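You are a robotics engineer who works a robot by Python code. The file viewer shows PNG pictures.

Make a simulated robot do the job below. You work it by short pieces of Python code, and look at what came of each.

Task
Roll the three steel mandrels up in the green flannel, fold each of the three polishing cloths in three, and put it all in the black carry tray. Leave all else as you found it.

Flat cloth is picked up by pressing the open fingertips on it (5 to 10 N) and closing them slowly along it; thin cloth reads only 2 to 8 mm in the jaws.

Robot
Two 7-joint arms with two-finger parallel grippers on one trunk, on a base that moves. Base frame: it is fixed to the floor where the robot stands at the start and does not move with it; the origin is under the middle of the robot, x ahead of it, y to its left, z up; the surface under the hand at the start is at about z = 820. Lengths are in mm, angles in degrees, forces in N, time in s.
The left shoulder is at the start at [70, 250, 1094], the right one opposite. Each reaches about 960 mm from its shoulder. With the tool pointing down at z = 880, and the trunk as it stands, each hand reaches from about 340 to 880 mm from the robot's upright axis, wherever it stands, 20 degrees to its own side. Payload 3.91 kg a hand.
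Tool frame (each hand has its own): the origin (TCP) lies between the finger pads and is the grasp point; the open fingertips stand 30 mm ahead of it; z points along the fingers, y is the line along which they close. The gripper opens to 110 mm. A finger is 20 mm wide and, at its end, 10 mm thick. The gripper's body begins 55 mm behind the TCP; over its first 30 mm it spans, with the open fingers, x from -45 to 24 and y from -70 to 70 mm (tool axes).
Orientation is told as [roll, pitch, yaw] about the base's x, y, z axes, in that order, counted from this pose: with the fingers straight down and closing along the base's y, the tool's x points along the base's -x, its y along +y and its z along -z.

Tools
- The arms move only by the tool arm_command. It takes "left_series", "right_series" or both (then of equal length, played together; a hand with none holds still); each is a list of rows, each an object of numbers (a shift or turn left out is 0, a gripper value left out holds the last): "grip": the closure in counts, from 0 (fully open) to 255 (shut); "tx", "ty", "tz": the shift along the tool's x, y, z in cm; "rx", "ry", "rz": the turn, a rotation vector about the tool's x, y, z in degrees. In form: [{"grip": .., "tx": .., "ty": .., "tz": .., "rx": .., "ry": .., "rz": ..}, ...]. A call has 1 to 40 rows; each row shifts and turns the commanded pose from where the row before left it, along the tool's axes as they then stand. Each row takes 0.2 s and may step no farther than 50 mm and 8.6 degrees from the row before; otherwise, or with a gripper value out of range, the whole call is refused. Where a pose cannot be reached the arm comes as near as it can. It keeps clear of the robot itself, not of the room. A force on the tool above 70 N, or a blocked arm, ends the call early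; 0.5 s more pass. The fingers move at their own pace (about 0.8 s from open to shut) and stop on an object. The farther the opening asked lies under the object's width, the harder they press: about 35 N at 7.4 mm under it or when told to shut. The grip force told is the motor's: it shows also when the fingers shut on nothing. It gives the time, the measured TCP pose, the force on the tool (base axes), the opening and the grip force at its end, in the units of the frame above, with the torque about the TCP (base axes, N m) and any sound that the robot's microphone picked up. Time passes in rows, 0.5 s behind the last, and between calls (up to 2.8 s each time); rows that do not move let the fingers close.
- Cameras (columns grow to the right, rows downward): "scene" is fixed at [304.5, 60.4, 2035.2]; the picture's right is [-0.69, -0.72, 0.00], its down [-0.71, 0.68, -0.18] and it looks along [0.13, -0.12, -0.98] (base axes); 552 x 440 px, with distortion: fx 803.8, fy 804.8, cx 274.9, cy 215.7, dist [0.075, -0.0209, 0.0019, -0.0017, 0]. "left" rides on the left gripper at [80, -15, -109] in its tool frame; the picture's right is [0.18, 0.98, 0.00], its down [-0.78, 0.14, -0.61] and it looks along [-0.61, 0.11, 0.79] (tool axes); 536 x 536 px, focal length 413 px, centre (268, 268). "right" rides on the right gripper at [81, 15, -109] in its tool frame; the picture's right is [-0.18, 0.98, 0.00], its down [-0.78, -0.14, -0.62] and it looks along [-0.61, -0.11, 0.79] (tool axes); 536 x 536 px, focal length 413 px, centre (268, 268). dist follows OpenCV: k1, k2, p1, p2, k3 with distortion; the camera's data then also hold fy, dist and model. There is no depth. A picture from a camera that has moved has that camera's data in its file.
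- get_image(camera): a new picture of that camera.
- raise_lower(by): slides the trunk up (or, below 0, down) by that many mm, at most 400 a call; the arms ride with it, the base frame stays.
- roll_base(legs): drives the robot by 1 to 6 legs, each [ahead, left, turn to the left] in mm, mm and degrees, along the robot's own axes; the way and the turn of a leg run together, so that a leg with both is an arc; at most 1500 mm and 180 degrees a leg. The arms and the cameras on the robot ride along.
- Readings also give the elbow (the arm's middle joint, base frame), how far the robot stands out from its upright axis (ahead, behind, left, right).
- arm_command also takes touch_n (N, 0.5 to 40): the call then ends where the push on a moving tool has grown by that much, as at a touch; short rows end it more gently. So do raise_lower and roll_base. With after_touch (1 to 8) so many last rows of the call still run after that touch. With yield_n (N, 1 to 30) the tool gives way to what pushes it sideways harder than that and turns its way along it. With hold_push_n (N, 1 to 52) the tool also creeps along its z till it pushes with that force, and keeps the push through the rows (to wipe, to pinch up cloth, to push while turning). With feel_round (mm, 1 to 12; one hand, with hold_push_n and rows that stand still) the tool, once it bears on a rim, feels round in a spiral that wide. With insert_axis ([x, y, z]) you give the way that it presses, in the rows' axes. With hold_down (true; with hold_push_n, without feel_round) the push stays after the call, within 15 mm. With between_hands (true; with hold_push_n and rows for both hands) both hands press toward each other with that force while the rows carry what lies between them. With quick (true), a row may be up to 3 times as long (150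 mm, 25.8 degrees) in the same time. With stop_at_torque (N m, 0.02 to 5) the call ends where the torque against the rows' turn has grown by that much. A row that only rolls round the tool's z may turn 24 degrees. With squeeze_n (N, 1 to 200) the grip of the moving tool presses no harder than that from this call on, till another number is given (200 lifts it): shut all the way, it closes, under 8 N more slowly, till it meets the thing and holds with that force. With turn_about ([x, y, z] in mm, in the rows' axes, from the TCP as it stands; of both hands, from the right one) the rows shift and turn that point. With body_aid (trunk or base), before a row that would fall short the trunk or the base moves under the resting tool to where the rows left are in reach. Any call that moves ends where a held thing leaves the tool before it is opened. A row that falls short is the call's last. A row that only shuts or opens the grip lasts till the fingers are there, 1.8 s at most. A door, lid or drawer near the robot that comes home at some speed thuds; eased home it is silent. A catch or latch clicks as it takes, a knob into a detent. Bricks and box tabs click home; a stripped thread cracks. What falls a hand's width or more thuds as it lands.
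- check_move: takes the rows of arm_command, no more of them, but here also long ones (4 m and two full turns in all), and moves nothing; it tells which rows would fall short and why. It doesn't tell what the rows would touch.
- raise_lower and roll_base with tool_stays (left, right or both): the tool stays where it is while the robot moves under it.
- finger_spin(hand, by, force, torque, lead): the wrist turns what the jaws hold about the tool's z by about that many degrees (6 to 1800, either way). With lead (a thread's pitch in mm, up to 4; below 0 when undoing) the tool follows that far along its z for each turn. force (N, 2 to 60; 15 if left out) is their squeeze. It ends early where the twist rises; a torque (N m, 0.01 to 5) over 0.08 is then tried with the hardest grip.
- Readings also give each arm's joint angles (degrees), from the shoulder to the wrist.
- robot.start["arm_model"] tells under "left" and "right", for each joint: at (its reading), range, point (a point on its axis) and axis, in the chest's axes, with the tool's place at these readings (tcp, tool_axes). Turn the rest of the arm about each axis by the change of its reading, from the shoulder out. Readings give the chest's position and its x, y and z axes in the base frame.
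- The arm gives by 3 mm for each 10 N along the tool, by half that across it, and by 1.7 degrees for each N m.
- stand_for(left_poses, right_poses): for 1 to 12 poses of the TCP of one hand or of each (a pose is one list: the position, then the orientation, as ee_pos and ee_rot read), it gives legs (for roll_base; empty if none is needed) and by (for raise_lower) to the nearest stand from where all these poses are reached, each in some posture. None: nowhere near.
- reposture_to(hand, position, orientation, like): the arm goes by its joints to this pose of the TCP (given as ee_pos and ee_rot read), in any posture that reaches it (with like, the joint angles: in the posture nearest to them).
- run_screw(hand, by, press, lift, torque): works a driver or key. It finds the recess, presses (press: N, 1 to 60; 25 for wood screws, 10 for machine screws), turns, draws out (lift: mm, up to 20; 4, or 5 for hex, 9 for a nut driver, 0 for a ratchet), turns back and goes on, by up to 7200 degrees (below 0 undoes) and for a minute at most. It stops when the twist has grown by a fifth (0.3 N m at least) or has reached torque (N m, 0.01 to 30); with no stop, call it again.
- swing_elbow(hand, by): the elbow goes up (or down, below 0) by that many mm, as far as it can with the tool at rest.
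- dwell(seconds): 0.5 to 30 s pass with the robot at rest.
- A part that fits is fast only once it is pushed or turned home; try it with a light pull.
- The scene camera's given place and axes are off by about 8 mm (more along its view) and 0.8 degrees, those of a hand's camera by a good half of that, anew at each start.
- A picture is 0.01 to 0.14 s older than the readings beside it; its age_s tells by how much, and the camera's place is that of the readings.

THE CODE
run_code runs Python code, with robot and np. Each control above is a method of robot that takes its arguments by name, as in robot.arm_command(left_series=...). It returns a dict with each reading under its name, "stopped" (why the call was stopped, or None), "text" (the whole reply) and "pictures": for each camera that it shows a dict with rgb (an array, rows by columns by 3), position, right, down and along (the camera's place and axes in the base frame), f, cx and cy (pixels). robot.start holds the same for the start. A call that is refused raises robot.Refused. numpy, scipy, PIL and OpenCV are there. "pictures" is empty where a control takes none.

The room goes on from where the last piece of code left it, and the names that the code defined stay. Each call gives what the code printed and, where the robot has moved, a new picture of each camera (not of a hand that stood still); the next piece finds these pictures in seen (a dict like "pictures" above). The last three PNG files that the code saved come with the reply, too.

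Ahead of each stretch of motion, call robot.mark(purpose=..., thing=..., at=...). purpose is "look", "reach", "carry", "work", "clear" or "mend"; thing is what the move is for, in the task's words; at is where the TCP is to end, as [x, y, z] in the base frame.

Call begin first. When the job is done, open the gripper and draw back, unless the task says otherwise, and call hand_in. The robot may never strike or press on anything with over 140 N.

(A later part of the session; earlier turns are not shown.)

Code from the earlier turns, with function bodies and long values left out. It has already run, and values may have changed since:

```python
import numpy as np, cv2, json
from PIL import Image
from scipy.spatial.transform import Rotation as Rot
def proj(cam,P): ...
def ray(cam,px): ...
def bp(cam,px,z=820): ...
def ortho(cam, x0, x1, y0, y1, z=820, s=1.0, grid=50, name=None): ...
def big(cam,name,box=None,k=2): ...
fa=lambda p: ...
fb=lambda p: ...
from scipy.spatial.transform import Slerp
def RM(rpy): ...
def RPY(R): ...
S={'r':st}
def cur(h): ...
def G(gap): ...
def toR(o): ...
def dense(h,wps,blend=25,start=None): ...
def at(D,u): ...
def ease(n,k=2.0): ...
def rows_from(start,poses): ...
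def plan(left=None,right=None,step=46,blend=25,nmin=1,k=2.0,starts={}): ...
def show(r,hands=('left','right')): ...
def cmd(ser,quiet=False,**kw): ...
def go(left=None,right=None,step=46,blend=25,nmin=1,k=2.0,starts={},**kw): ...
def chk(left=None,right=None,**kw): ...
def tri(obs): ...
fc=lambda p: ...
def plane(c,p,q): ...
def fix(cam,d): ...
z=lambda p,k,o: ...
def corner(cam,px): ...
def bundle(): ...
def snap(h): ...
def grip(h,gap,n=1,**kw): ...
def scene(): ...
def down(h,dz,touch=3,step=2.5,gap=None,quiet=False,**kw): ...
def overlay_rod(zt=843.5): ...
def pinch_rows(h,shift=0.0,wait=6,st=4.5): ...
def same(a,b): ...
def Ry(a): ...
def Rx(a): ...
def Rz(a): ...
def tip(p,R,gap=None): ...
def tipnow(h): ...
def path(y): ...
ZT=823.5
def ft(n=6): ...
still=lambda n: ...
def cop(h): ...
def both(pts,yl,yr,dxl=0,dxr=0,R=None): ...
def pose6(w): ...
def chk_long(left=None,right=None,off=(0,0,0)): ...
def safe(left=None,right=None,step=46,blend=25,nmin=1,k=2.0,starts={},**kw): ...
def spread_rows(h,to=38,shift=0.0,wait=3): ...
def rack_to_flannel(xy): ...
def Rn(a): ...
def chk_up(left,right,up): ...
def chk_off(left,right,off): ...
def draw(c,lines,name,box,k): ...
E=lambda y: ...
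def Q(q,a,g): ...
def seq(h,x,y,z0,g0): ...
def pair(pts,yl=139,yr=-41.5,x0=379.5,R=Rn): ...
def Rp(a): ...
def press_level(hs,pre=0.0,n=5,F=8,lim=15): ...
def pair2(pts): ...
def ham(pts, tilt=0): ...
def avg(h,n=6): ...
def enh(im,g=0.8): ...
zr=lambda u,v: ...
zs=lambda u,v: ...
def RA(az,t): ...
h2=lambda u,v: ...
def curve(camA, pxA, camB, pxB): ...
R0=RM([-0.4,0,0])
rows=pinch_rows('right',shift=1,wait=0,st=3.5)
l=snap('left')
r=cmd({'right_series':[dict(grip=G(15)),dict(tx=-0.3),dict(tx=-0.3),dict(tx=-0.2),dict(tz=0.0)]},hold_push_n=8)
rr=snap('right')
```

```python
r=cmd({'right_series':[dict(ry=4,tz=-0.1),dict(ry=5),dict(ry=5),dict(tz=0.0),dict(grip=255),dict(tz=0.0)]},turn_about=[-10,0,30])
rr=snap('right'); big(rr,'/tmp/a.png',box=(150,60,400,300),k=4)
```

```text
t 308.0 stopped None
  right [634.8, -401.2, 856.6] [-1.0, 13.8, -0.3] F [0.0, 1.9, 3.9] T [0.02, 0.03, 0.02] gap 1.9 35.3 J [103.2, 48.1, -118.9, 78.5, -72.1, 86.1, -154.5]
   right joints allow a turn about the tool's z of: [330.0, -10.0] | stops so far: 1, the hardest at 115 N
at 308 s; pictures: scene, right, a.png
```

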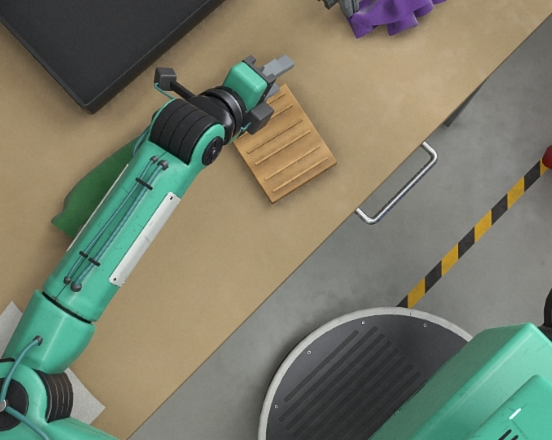

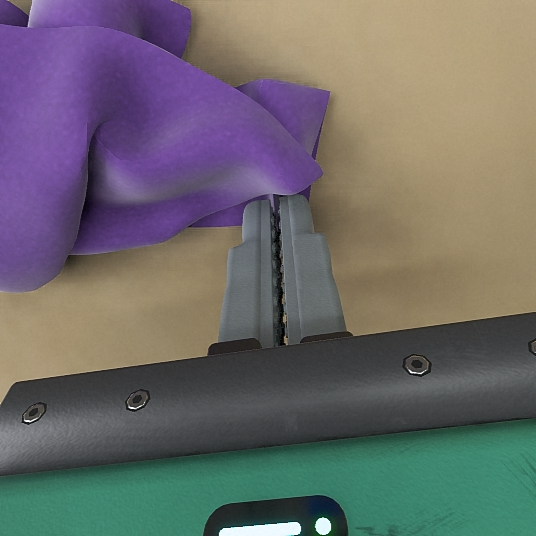

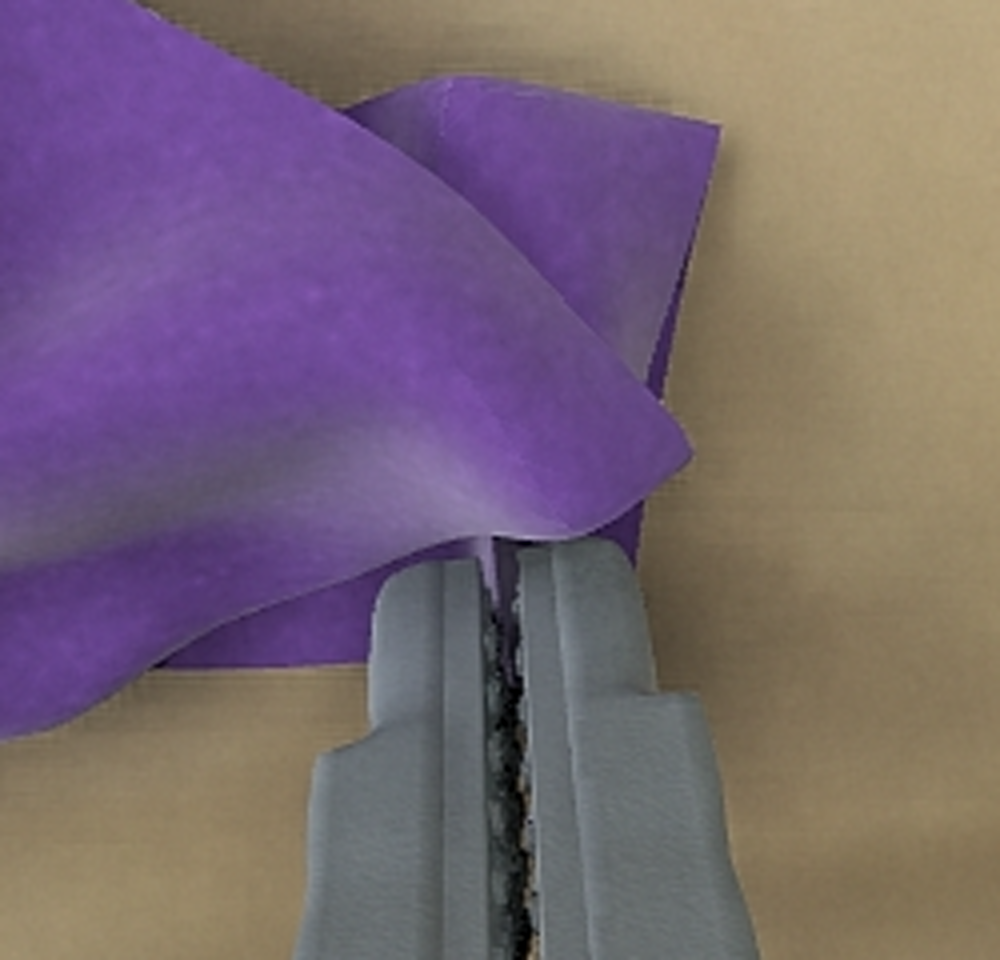

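```python
robot.mark(purpose="work", thing="purple polishing cloth: lift it by a corner so it falls open", at=[540,-40,1215])
Lw=[tip([585,-60,965],RA(-88,60),45),tip([580,190,1000],RA(-90,72),60)]
Rw=[tip([625,-395,ZT+60],RM([0,8,-5])),tip([600,-400,ZT+250],RM([0,0,-30])),tip([570,-300,ZT+360],RM([0,0,-60])),tip([540,-40,ZT+362],RM([0,0,-90]))]
r=safe(left=Lw,right=Rw,step=40,blend=50)
r=robot.dwell(seconds=1.0); S['r']=r
L4=avg('left'); R4=avg('right'); S4=avg('scene')
big(L4,'/tmp/a.png',k=2); big(S4,'/tmp/b.png',k=2)
```

```text
t 313.0 stopped None
  left [581.1, 218.4, 1005.3] [72.3, 0.0, 179.8] F [-0.3, -0.5, 0.0] T [0.09, 0.01, 0.02] gap 58.6 0.1 J [56.9, 58.5, -49.1, 100.2, 137.1, -63.9, -154.1]
  right [542.3, -41.4, 1214.3] [-0.5, 0.1, -90.1] F [0.2, -0.6, -0.3] T [0.08, 0.04, 0.03] gap 2.0 34.9 J [139.0, 17.1, -111.9, 84.2, -43.4, 92.0, -31.5]
   left joints allow a turn about the tool's z of: [20.0, -340.0] | right joints allow a turn about the tool's z of: [220.0, -150.0] | stops so far: 1, the hardest at 115 N
at 318 s; pictures: scene, right, left, a.png, b.png
```

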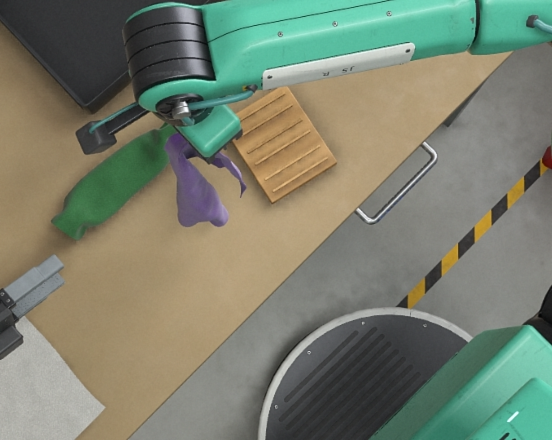

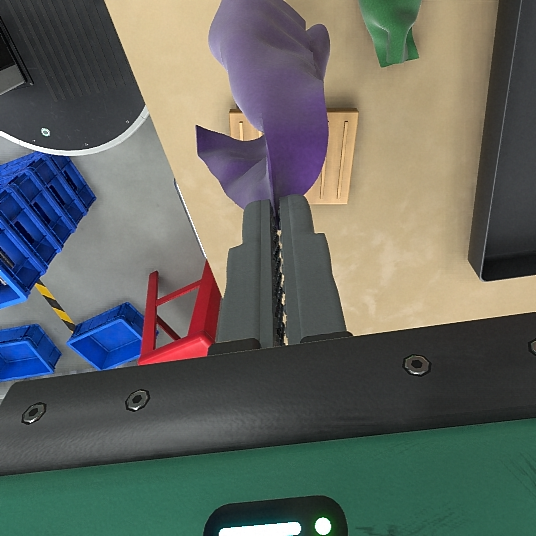

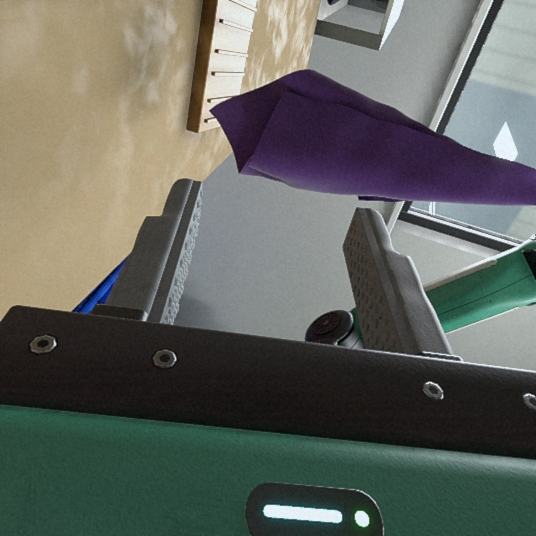

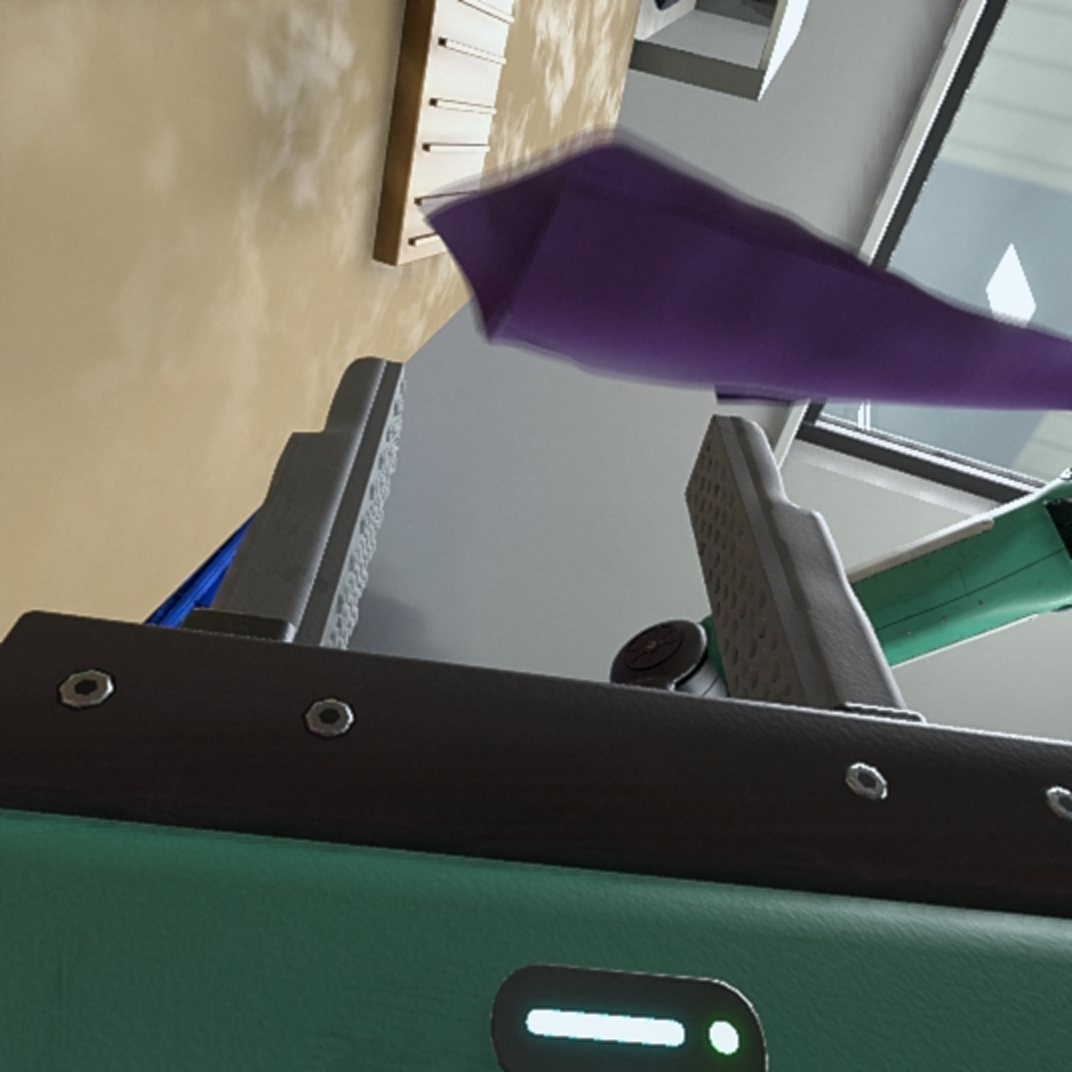

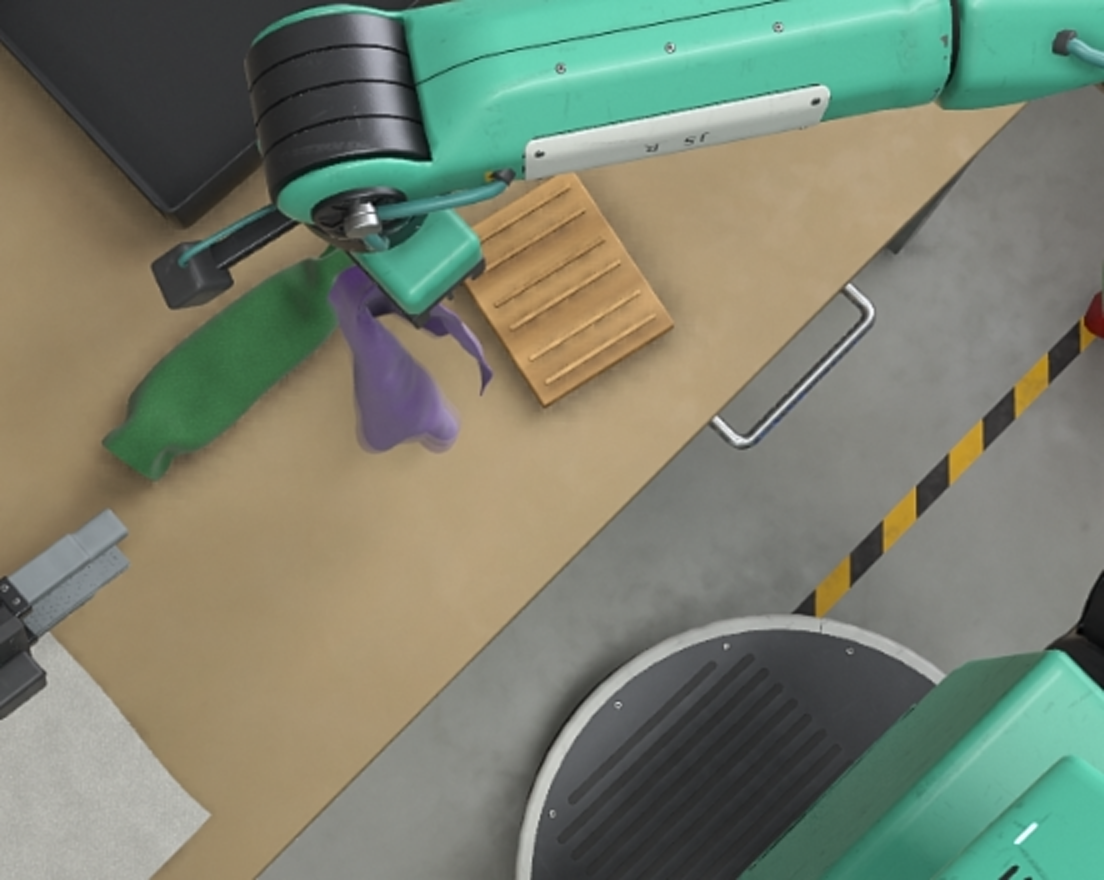

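```python
r=robot.dwell(seconds=1.5); S['r']=r
L4=avg('left',3); R4=avg('right',3); S4=avg('scene',3)
a=cv2.resize(R4['rgb'][0:230,170:350],None,fx=4,fy=4,interpolation=cv2.INTER_CUBIC)
Image.fromarray(enh(a)).save('/tmp/a.png')
big(S4,'/tmp/b.png',box=(150,120,270,240),k=7)
Image.fromarray(enh(cv2.resize(L4['rgb'][50:230,190:536],None,fx=3,fy=3,interpolation=cv2.INTER_CUBIC),.55)).save('/tmp/c.png')
```

```text
at 320 s; pictures: scene, a.png, b.png, c.png
```

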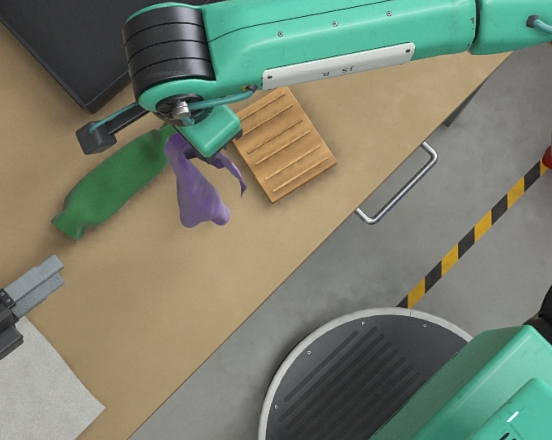

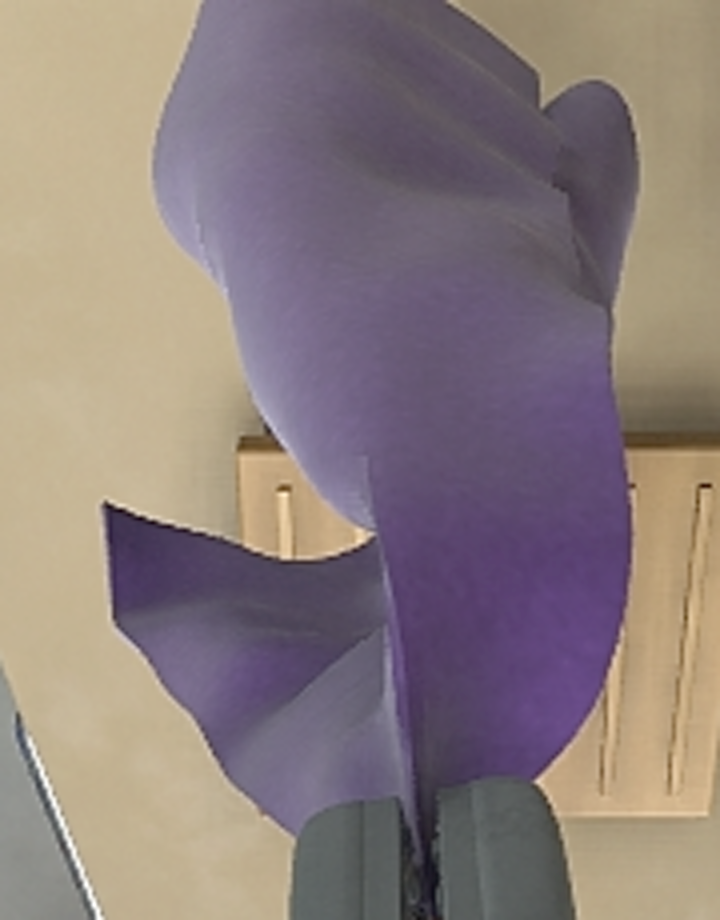

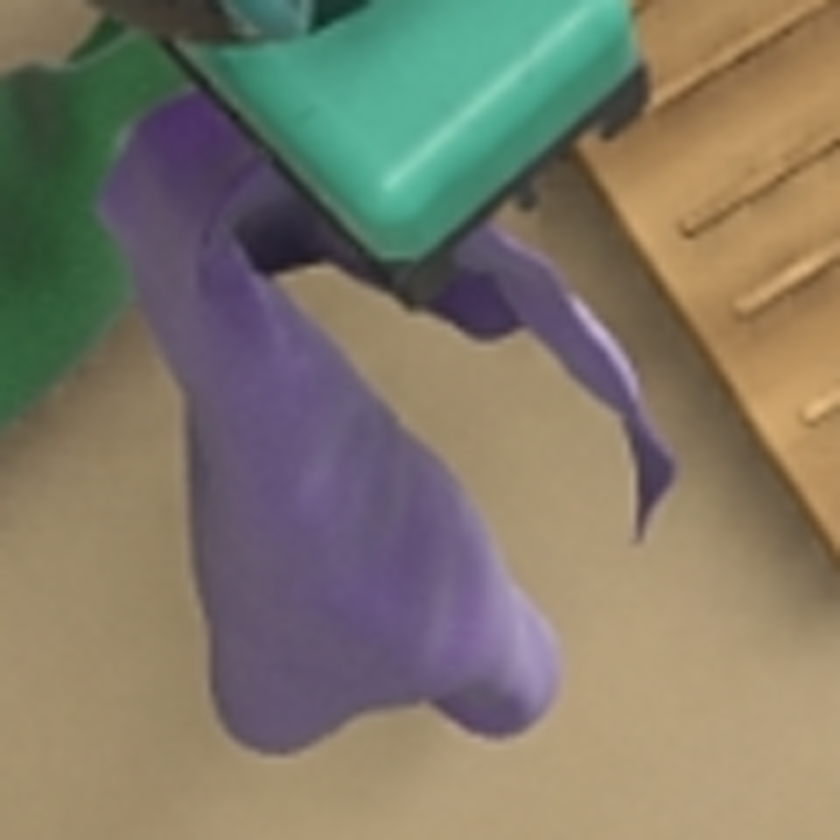

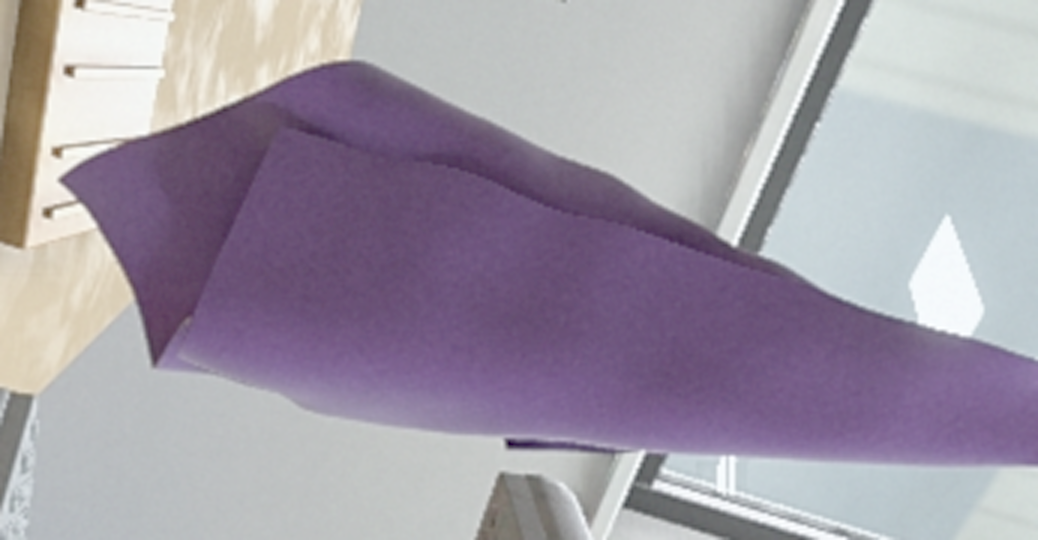

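```python
Z=lambda x0,y0,k:(lambda u,v:(x0+(u+.5)/k-.5,y0+(v+.5)/k-.5))
a=Z(170,0,4); b=Z(150,120,7); c=Z(190,50,3)
print('C',tri([(R4,a(105,503)),(S4,b(638,543)),(L4,c(506,445))]))
print('C RL',tri([(R4,a(105,503)),(L4,c(506,445))]))
print('C RS',tri([(R4,a(105,503)),(S4,b(638,543))]))
print('kink',tri([(R4,a(114,620)),(S4,b(678,478))]))
print(proj(L4,np.array([[500,-30,1000.]])))
for z in (980,1000,1020,1040): print(z,bp(R4,[a(105,503),a(114,620),a(230,780),a(300,562)],z).round(0).tolist())
print(tipnow('right'))
```

```text
C (array([ 485.16,  -46.84, 1028.09]), [array([ 1.8, -1.3]), array([ 0.8, -0.3]), array([0.1, 1.2])])
C RL (array([ 484.6 ,  -48.01, 1027.75]), [array([1.6, 0.3]), array([-0.3,  1.1])])
C RS (array([ 484.77,  -45.61, 1033.27]), [array([-0.3, -0.4]), array([ 0.1, -0.2])])
kink (array([ 485.33,  -57.37, 1055.31]), [array([-1.3, -1.5]), array([ 0.3, -1. ])])
[[331.65 183.8 ]]
980 [[472.0, -62.0, 980.0], [467.0, -87.0, 980.0], [482.0, -129.0, 980.0], [509.0, -82.0, 980.0]]
1000 [[477.0, -56.0, 1000.0], [472.0, -79.0, 1000.0], [486.0, -119.0, 1000.0], [512.0, -74.0, 1000.0]]
1020 [[482.0, -50.0, 1020.0], [477.0, -72.0, 1020.0], [490.0, -109.0, 1020.0], [514.0, -67.0, 1020.0]]
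1040 [[486.0, -44.0, 1040.0], [482.0, -64.0, 1040.0], [495.0, -99.0, 1040.0], [517.0, -60.0, 1040.0]]
[ 541.63  -41.05 1184.3 ]
at 320 s; pictures: none, as the robot has not moved
```

```python
Dp=np.array([485,-47,1029.])
def RF(az,t): return Rz(az)@Ry(-t)@RM([0,0,0])   # fingers toward azimuth az, tilted t, jaws close level
for az,t in [(-42,57),(-42,45),(-50,57),(-55,50),(-35,45)]:
    R=RF(az,t)
    for off in ([0,0,0],[60,-60,0],[100,0,0]):
        d=Dp+off
        print(az,t,off,chk_off([tip([470,150,1050],RF(-70,60)),tip(d-70*R[:,2],R),tip(d+22*R[:,2],R)],None,np.zeros(3)))
print(bp(S4,[b(555,680),b(280,750),b(440,470)],920).round(0))
```

```text
-42 57 [0, 0, 0] every row is in reach
-42 57 [60, -60, 0] every row is in reach
-42 57 [100, 0, 0] every row is in reach
-42 45 [0, 0, 0] every row is in reach
-42 45 [60, -60, 0] every row is in reach
-42 45 [100, 0, 0] every row is in reach
-50 57 [0, 0, 0] every row is in reach
-50 57 [60, -60, 0] every row is in reach
-50 57 [100, 0, 0] every row is in reach
-55 50 [0, 0, 0] every row is in reach
-55 50 [60, -60, 0] every row is in reach
-55 50 [100, 0, 0] every row is in reach
-35 45 [0, 0, 0] every row is in reach
-35 45 [60, -60, 0] every row is in reach
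-35 45 [100, 0, 0] every row is in reach
[[495. -26. 920.]
 [522.  25. 920.]
 [543. -38. 920.]]
at 320 s; pictures: scene
```

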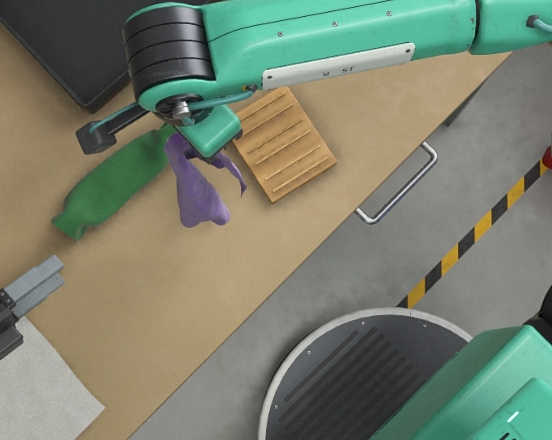

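```python
robot.mark(purpose="reach", thing="second corner of the hanging purple polishing cloth", at=[478,-44,1042])
RG=RF(-42,57)
r=safe(left=[tip([490,150,1045],RF(-70,62)@Rz(35),45),tip(Dp-85*RG[:,2],RG,38),tip(Dp-40*RG[:,2],RG,36)],step=40,blend=30)
L5=avg('left',3); R5=avg('right',3); S5=avg('scene',3)
big(L5,'/tmp/a.png',box=(140,0,420,280),k=4); big(R5,'/tmp/b.png',box=(80,0,360,280),k=4);big(S5,'/tmp/c.png',box=(170,130,300,260),k=7)
```

```text
NOT MOVED: left hand would fall short: row 17, 18, 19 (row 17: joint 4 at its end (1 is at the shoulder); short by 20.0 mm and 6.0 degrees; another posture of the arm reaches the last pose; with body_aid the robot looks for a place from which the rows are in reach)
Traceback (most recent call last):
  File "code121", line 3, in <module>
    r=safe(left=[tip([490,150,1045],RF(-70,62)@Rz(35),45),tip(Dp-85*RG[:,2],RG,38),tip(Dp-40*RG[:,2],RG,36)],step=40,blend=30)
  File "code67", line 4, in safe
    if 'every row is in reach' not in t: print('NOT MOVED:',t); raise SystemExit
                                                                ^^^^^^^^^^^^^^^^
SystemExit
at 320 s; pictures: scene
```

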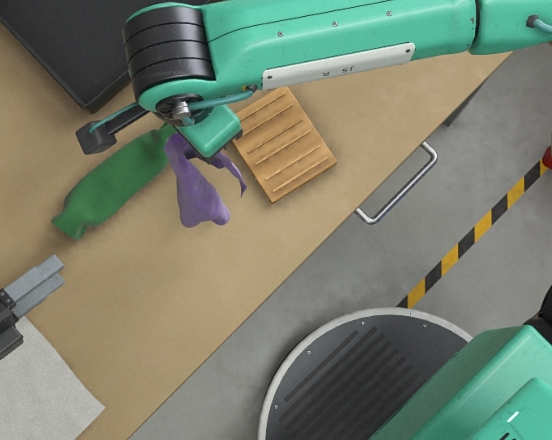

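```python
def reach_ok(left=None,right=None,**kw):
    ser=plan(left,right,**kw); t=robot.check_move(**ser)['text']; return 'every row is in reach' in t, t[:200]
RG=RF(-45,54)
W=[tip([510,140,1030],RF(-75,60)@Rz(35),45),tip([468,30,1045],RF(-58,54),38),tip(Dp-35*RG[:,2],RG,36)]
ok,t=reach_ok(W,step=40,blend=30); print(ok,t)
if ok:
    r=safe(left=W,step=40,blend=30)
    L5=avg('left',3); R5=avg('right',3); S5=avg('scene',3)
    big(L5,'/tmp/a.png',box=(140,0,420,280),k=4); big(R5,'/tmp/b.png',box=(80,0,360,280),k=4);big(S5,'/tmp/c.png',box=(170,130,300,260),k=7)
```

```text
True every row is in reach
t 324.4 stopped None
  left [447.5, -9.2, 1069.8] [-0.8, -54.4, -44.6] F [-0.4, -0.8, -0.1] T [0.09, -0.05, 0.07] gap 36.5 0.0 J [94.3, 34.1, -75.5, 138.1, 57.0, -71.7, 65.2]
   left joints allow a turn about the tool's z of: [350.0, -140.0] | stops so far: 1, the hardest at 115 N
at 325 s; pictures: scene, left, a.png, b.png, c.png
```

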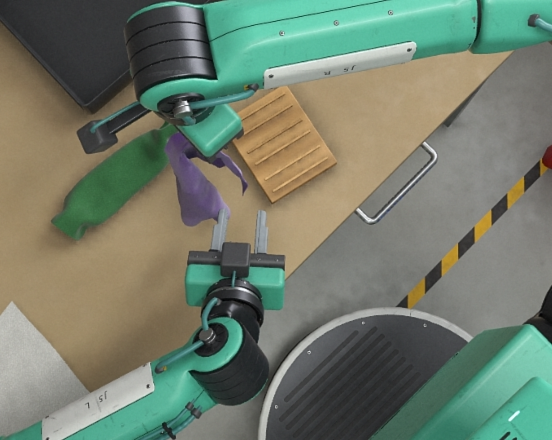

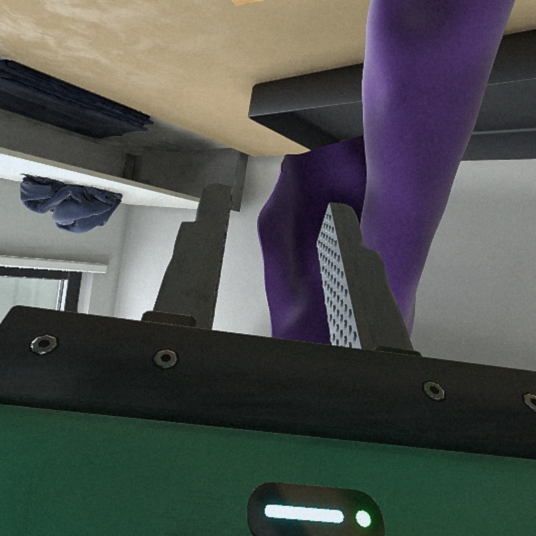

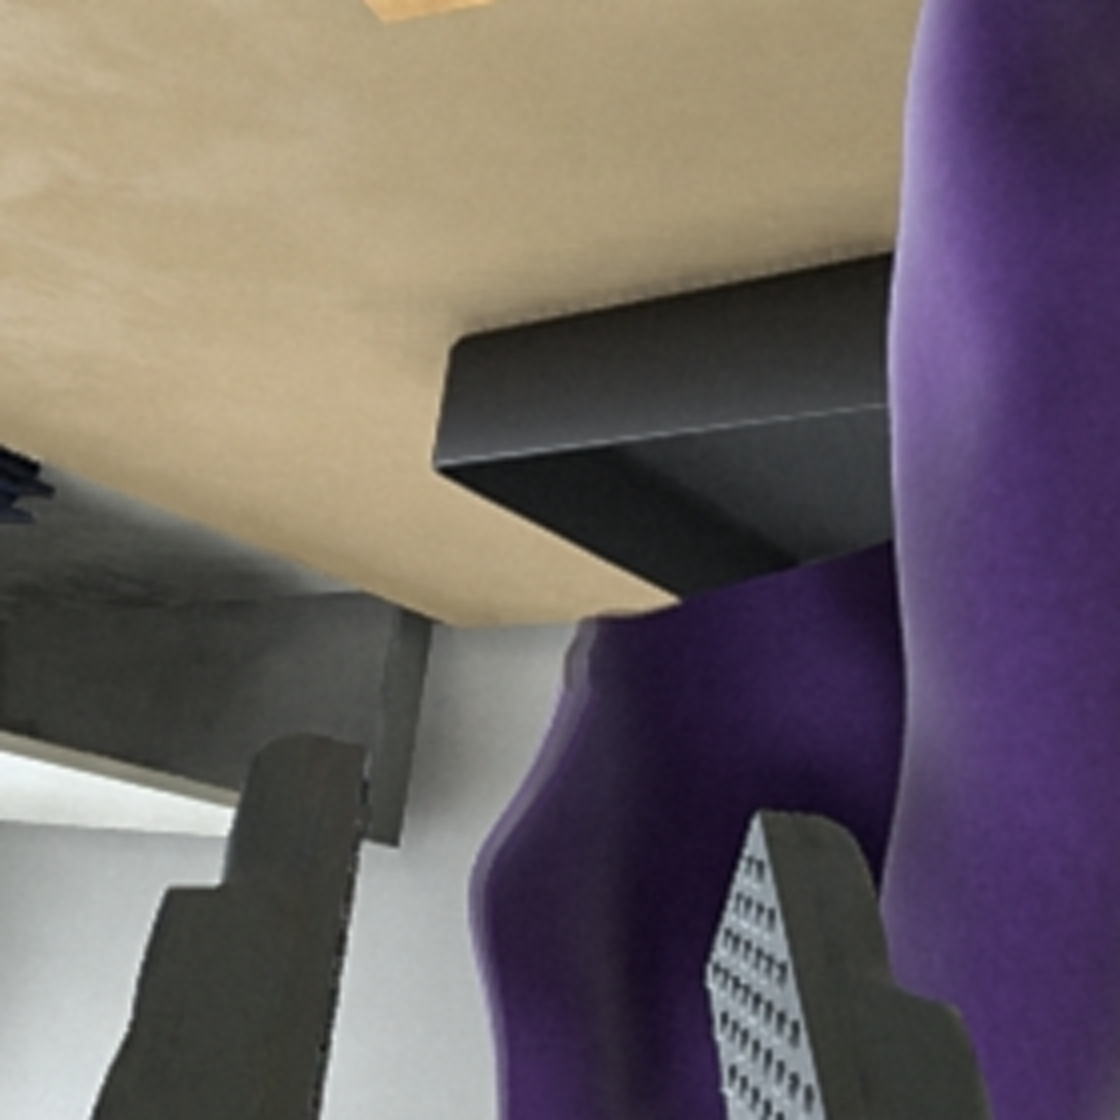

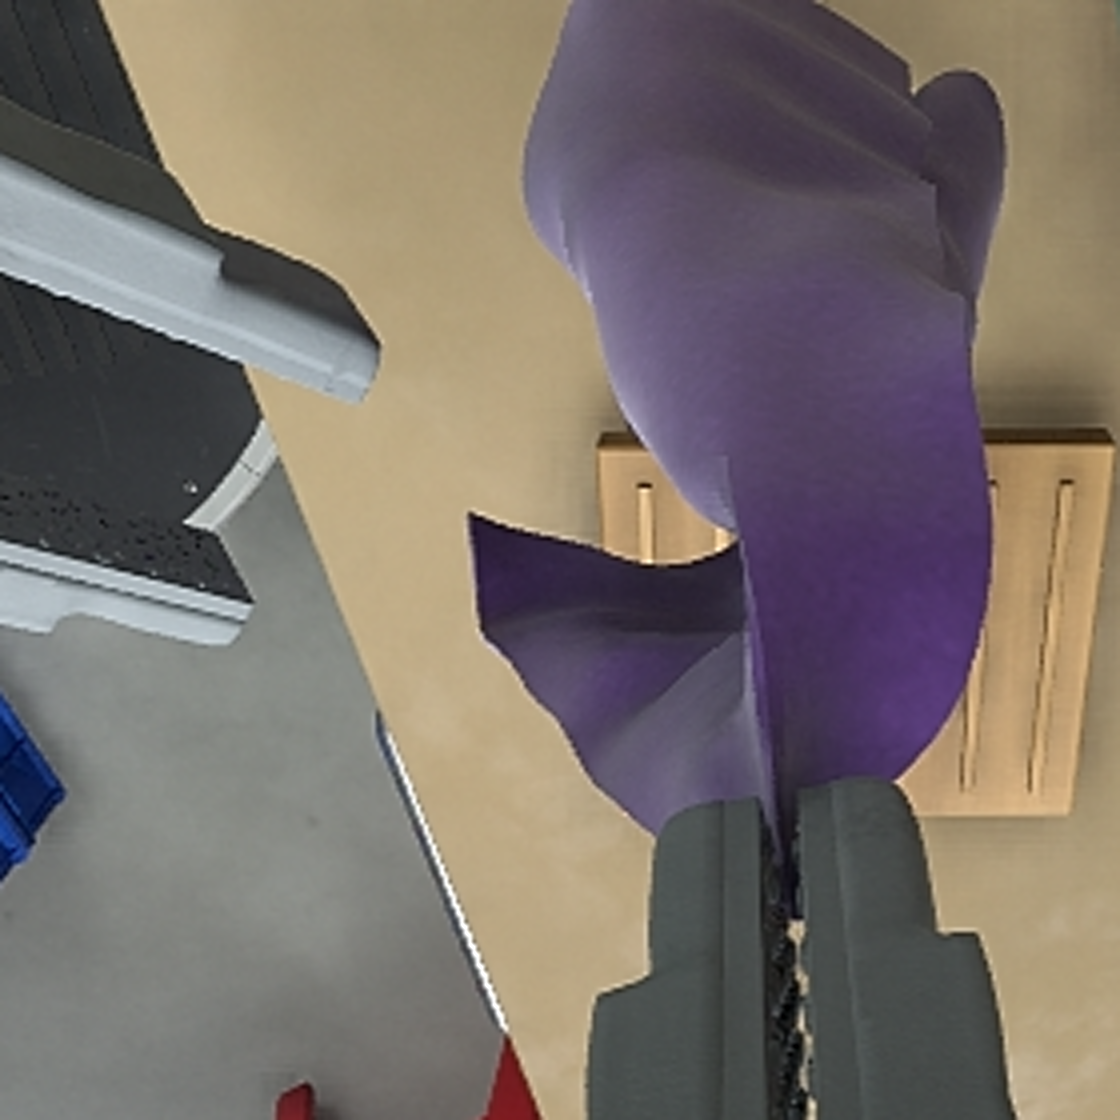

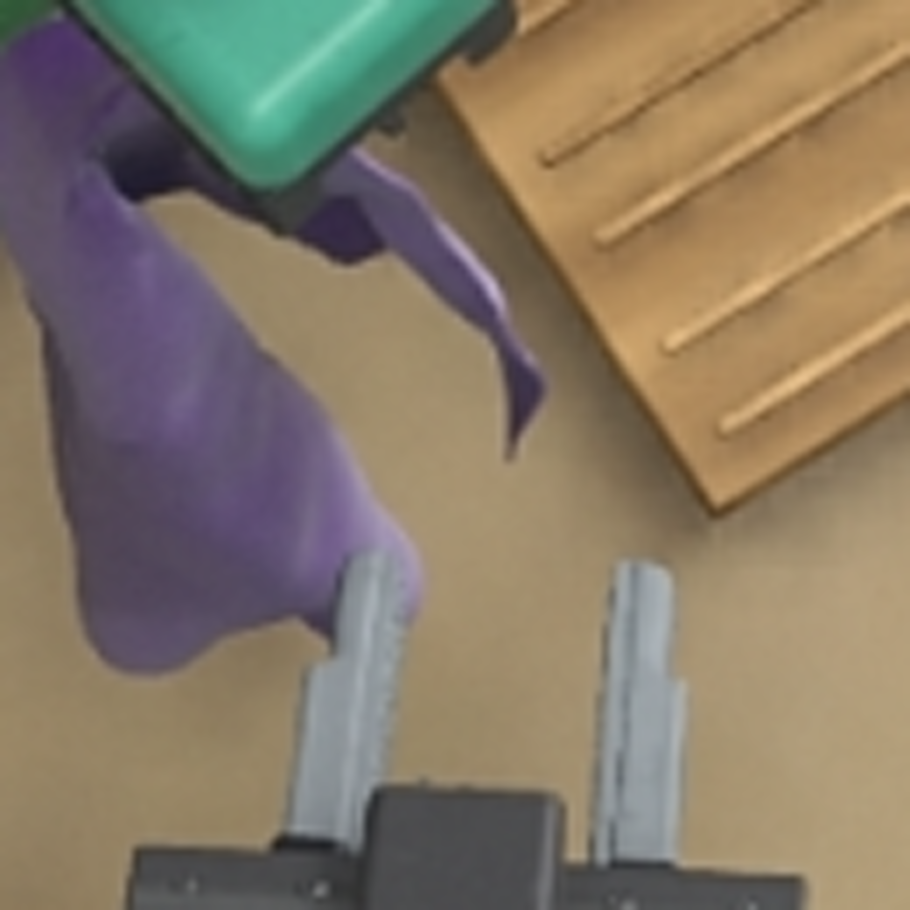

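```python
a=Z(140,0,4); b=Z(80,0,4); c=Z(170,130,7)
p,R=cur('left')
D1=tri([(L5,a(585,618)),(R5,b(470,513)),(S5,c(510,462))]); print(D1, R.T@(D1[0]-p))
K=tri([(L5,a(478,880)),(R5,b(482,632)),(S5,c(547,388))]); print(K, R.T@(K[0]-p))
def curveP(camA,pxA,camB,pxB,zr_=(950,1150)):
    pxB=np.array(pxB,float); t=np.linspace(0,len(pxB)-1,400); PB=np.stack([np.interp(t,np.arange(len(pxB)),pxB[:,k]) for k in (0,1)],1); out=[]
    for q in pxA:
        zs_=np.arange(*zr_,.5); P=np.array([bp(camA,[q],z)[0] for z in zs_]); uv=proj(camB,P)
        d=np.linalg.norm(uv[:,None]-PB[None],axis=2).min(1); i=d.argmin(); out.append((P[i],d[i]))
    return out
for P,d in curveP(R5,[b(530,530),b(600,552),b(660,566)],L5,[a(585,618),a(630,614),a(690,598),a(800,565),a(890,542)]): print(P.round(1),round(d,1),(R.T@(P-p)).round(1))
```

```text
(array([ 485.59,  -49.1 , 1022.49]), [array([-8.2,  2.7]), array([ 3.1, -5. ]), array([0.3, 0.8])]) [ 6.37 -0.14 72.39]
(array([ 487.36,  -60.14, 1052.98]), [array([-6.6,  1.3]), array([ 1.2, -4.2]), array([-0.4, -0.3])]) [-23.67  -6.98  62.11]
[ 491.9  -57.9 1020.5] 14.0 [ 1.8 -1.8 82.2]
[ 503.   -65.5 1017. ] 10.9 [-3.1  0.9 95. ]
[ 513.   -71.5 1013.5] 7.0 [ -6.8   3.9 106.2]
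at 325 s; pictures: none, as the robot has not moved
```

```python
robot.mark(purpose="reach", thing="second corner of the hanging purple polishing cloth", at=(p+62*R[:,2]).round().tolist())
rows=[dict(tz=1.0),dict(tz=1.8,tx=-0.1),dict(tz=1.8,tx=-0.1),dict(tz=1.1,grip=G(30)),dict(tz=0.5,grip=G(22)),dict(grip=G(14)),dict(grip=255),dict(tz=0.0)]
r=cmd({'left_series':rows})
L5=snap('left'); R5=snap('right')
big(L5,'/tmp/a.png',box=(140,60,420,340),k=3); big(R5,'/tmp/b.png',box=(80,0,360,280),k=3)
```

```text
t 327.4 stopped None
  left [484.2, -46.8, 1034.3] [-1.1, -54.3, -44.4] F [-0.4, -0.6, 0.0] T [0.07, -0.04, 0.05] gap 1.9 35.2 J [89.8, 28.9, -79.6, 131.2, 49.6, -69.1, 63.7]
   left joints allow a turn about the tool's z of: [350.0, -160.0] | stops so far: 1, the hardest at 115 N
at 328 s; pictures: scene, left, a.png, b.png
```

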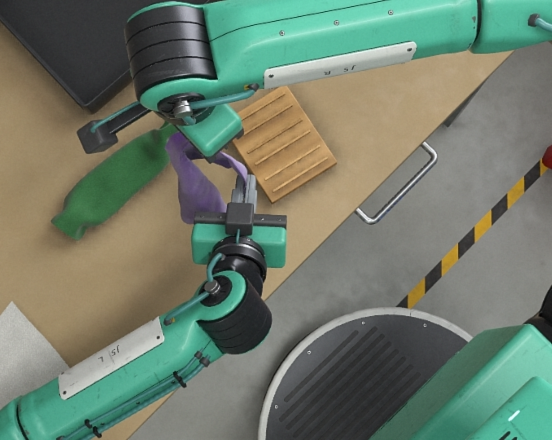

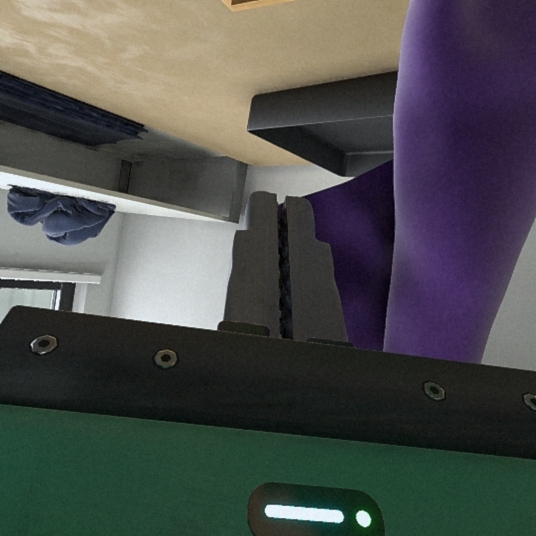

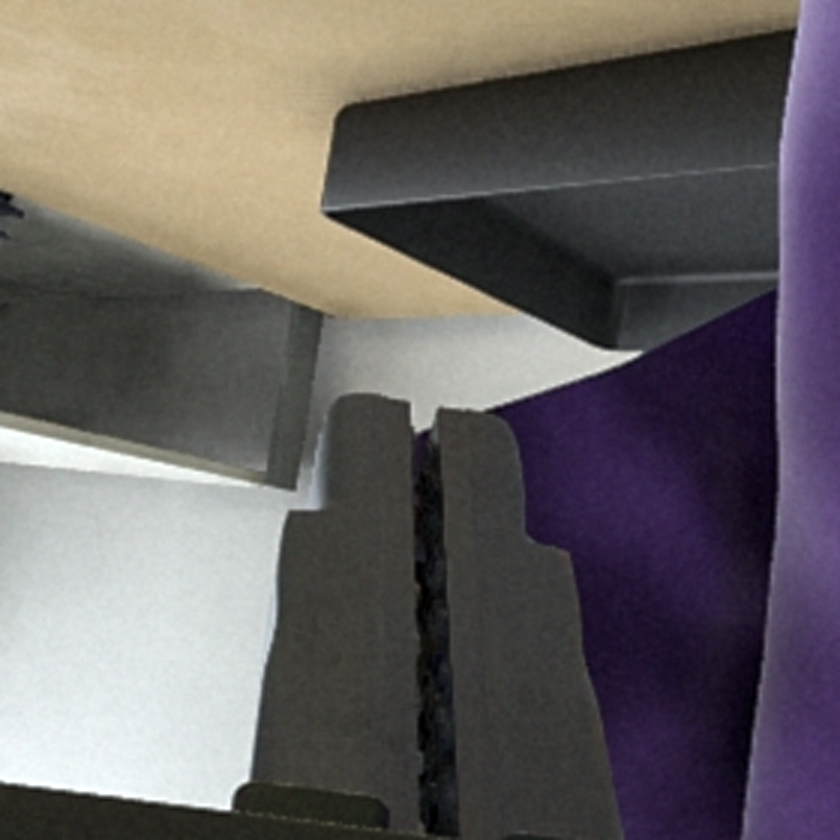

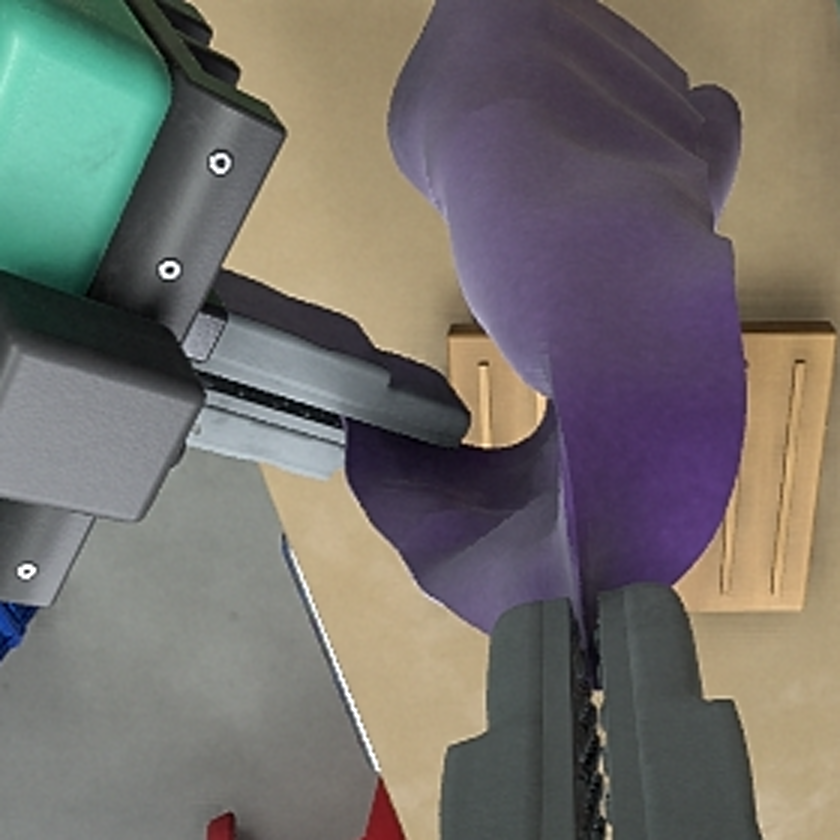

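```python
robot.mark(purpose="work", thing="purple polishing cloth: spread it between both hands", at=[560,175,1165])
def pair(Lw,Rw,n,k=2.0):
    # both hands through their waypoints in step with each other
    out={}
    for h,W in (('left',Lw),('right',Rw)):
        p,R=cur(h); P=np.array([p+30*R[:,2]]+[w[0]+30*w[1][:,2] for w in W]); Rs=Rot.from_matrix(np.array([R]+[w[1] for w in W]))
        u=np.linspace(0,1,len(P)); from scipy.interpolate import CubicSpline; from scipy.spatial.transform import RotationSpline
        cs=CubicSpline(u,P,bc_type='natural'); sl=Slerp(u,Rs); ps=[]
        for e in np.clip(ease(n,k),0,1):
            Rm=sl(e).as_matrix(); ps.append((cs(e)-30*Rm[:,2],Rm))
        out[h+'_series']=rows_from((p,R),ps); out[h+'_tips']=np.array([q[0]+30*q[1][:,2] for q in ps])
    d=np.linalg.norm(out.pop('left_tips')-out.pop('right_tips'),axis=1)
    return out,d
Rt=[np.array(x,float) for x in ([575,-30,1184],[585,-10,1165],[560,10,1135])]
rel=[np.array(x,float) for x in ([-85,45,-130],[-60,132,-68],[0,162,0])]
Lw=[tip(a+b,R) for a,b,R in zip(Rt,rel,[RF(-58,42),RF(-75,26),RF(-90,10)])]
Rw=[tip(a,R) for a,R in zip(Rt,[RM([0,0,-130]),Rx(4)@RM([0,0,-168]),Rx(8)@RM([0,0,-200])])]
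ser,d=pair(Lw,Rw,22); print(d.round(0)); t=robot.check_move(**ser)['text']; print(t)
if 'every row is in reach' in t:
    r=cmd(ser); r=robot.dwell(seconds=1.0); S['r']=r
    S6=snap('scene'); L6=snap('left'); R6=snap('right'); big(S6,'/tmp/a.png',k=2)
```

```text
[173. 170. 168. 167. 165. 164. 163. 161. 160. 159. 158. 158. 159. 160.
 160. 161. 160. 160. 160. 160. 161. 162.]
every row is in reach
t 333.0 stopped None
  left [558.1, 177.5, 1165.5] [0.0, -9.9, -89.7] F [0.0, -6.2, -2.1] T [0.11, -0.06, 0.06] gap 1.9 35.1 J [110.1, 40.5, -77.6, 95.5, 113.7, -104.4, -27.5]
  right [560.1, 7.7, 1165.0] [-8.4, -2.4, 160.1] F [-0.1, 5.3, 1.3] T [0.23, 0.07, 0.12] gap 2.2 34.4 J [144.2, 9.7, -127.1, 85.6, -28.9, 72.2, 70.3]
   left joints allow a turn about the tool's z of: [140.0, -210.0] | right joints allow a turn about the tool's z of: [120.0, -260.0] | stops so far: 1, the hardest at 115 N
at 334 s; pictures: scene, right, left, a.png
```

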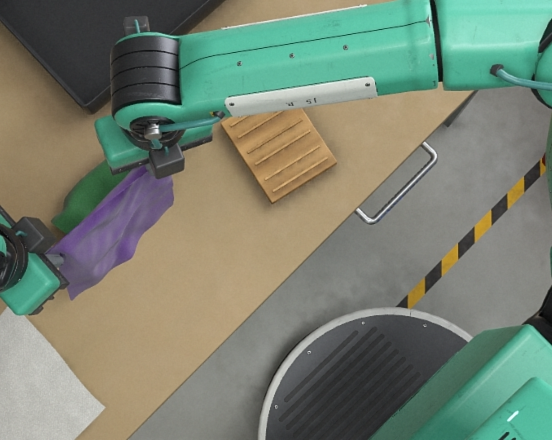

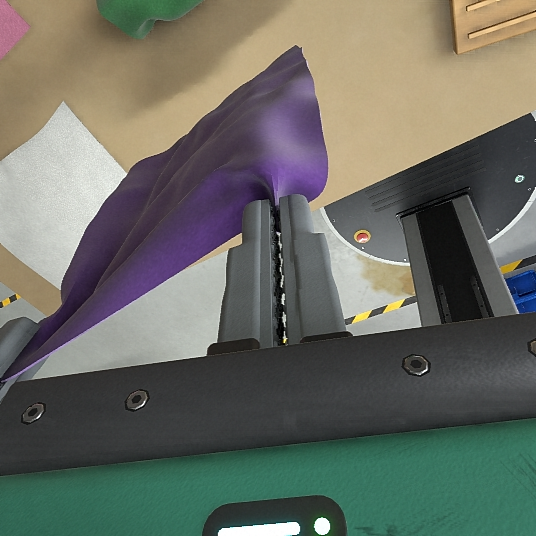

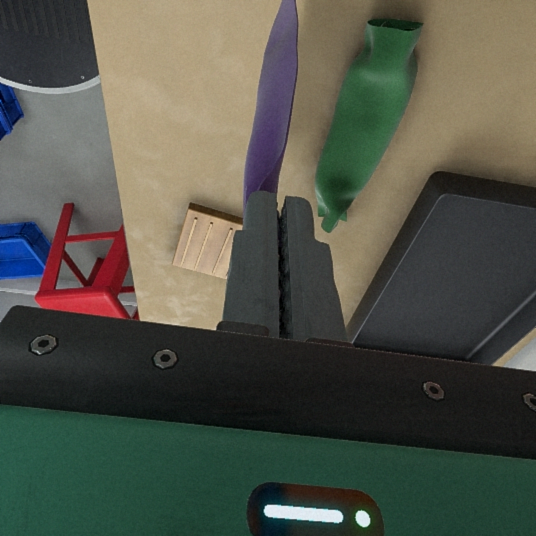

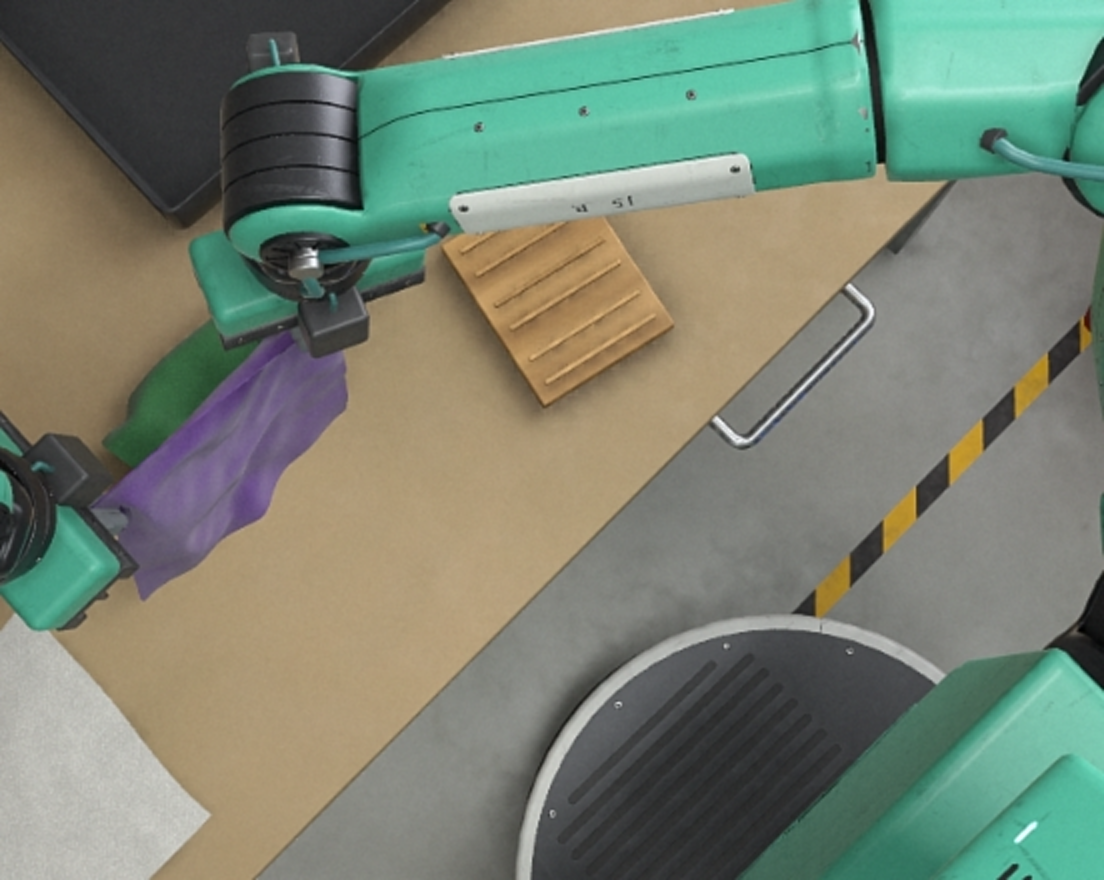

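```python
S6=avg('scene',3); L6=avg('left',3); R6=avg('right',3)
big(S6,'/tmp/a.png',box=(30,150,200,320),k=6); big(R6,'/tmp/b.png',box=(0,20,350,400),k=3)
print(tipnow('left'),tipnow('right'))
```

```text
[ 558.06  172.44 1135.63] [ 560.19   12.34 1134.98]
at 334 s; pictures: a.png, b.png
```

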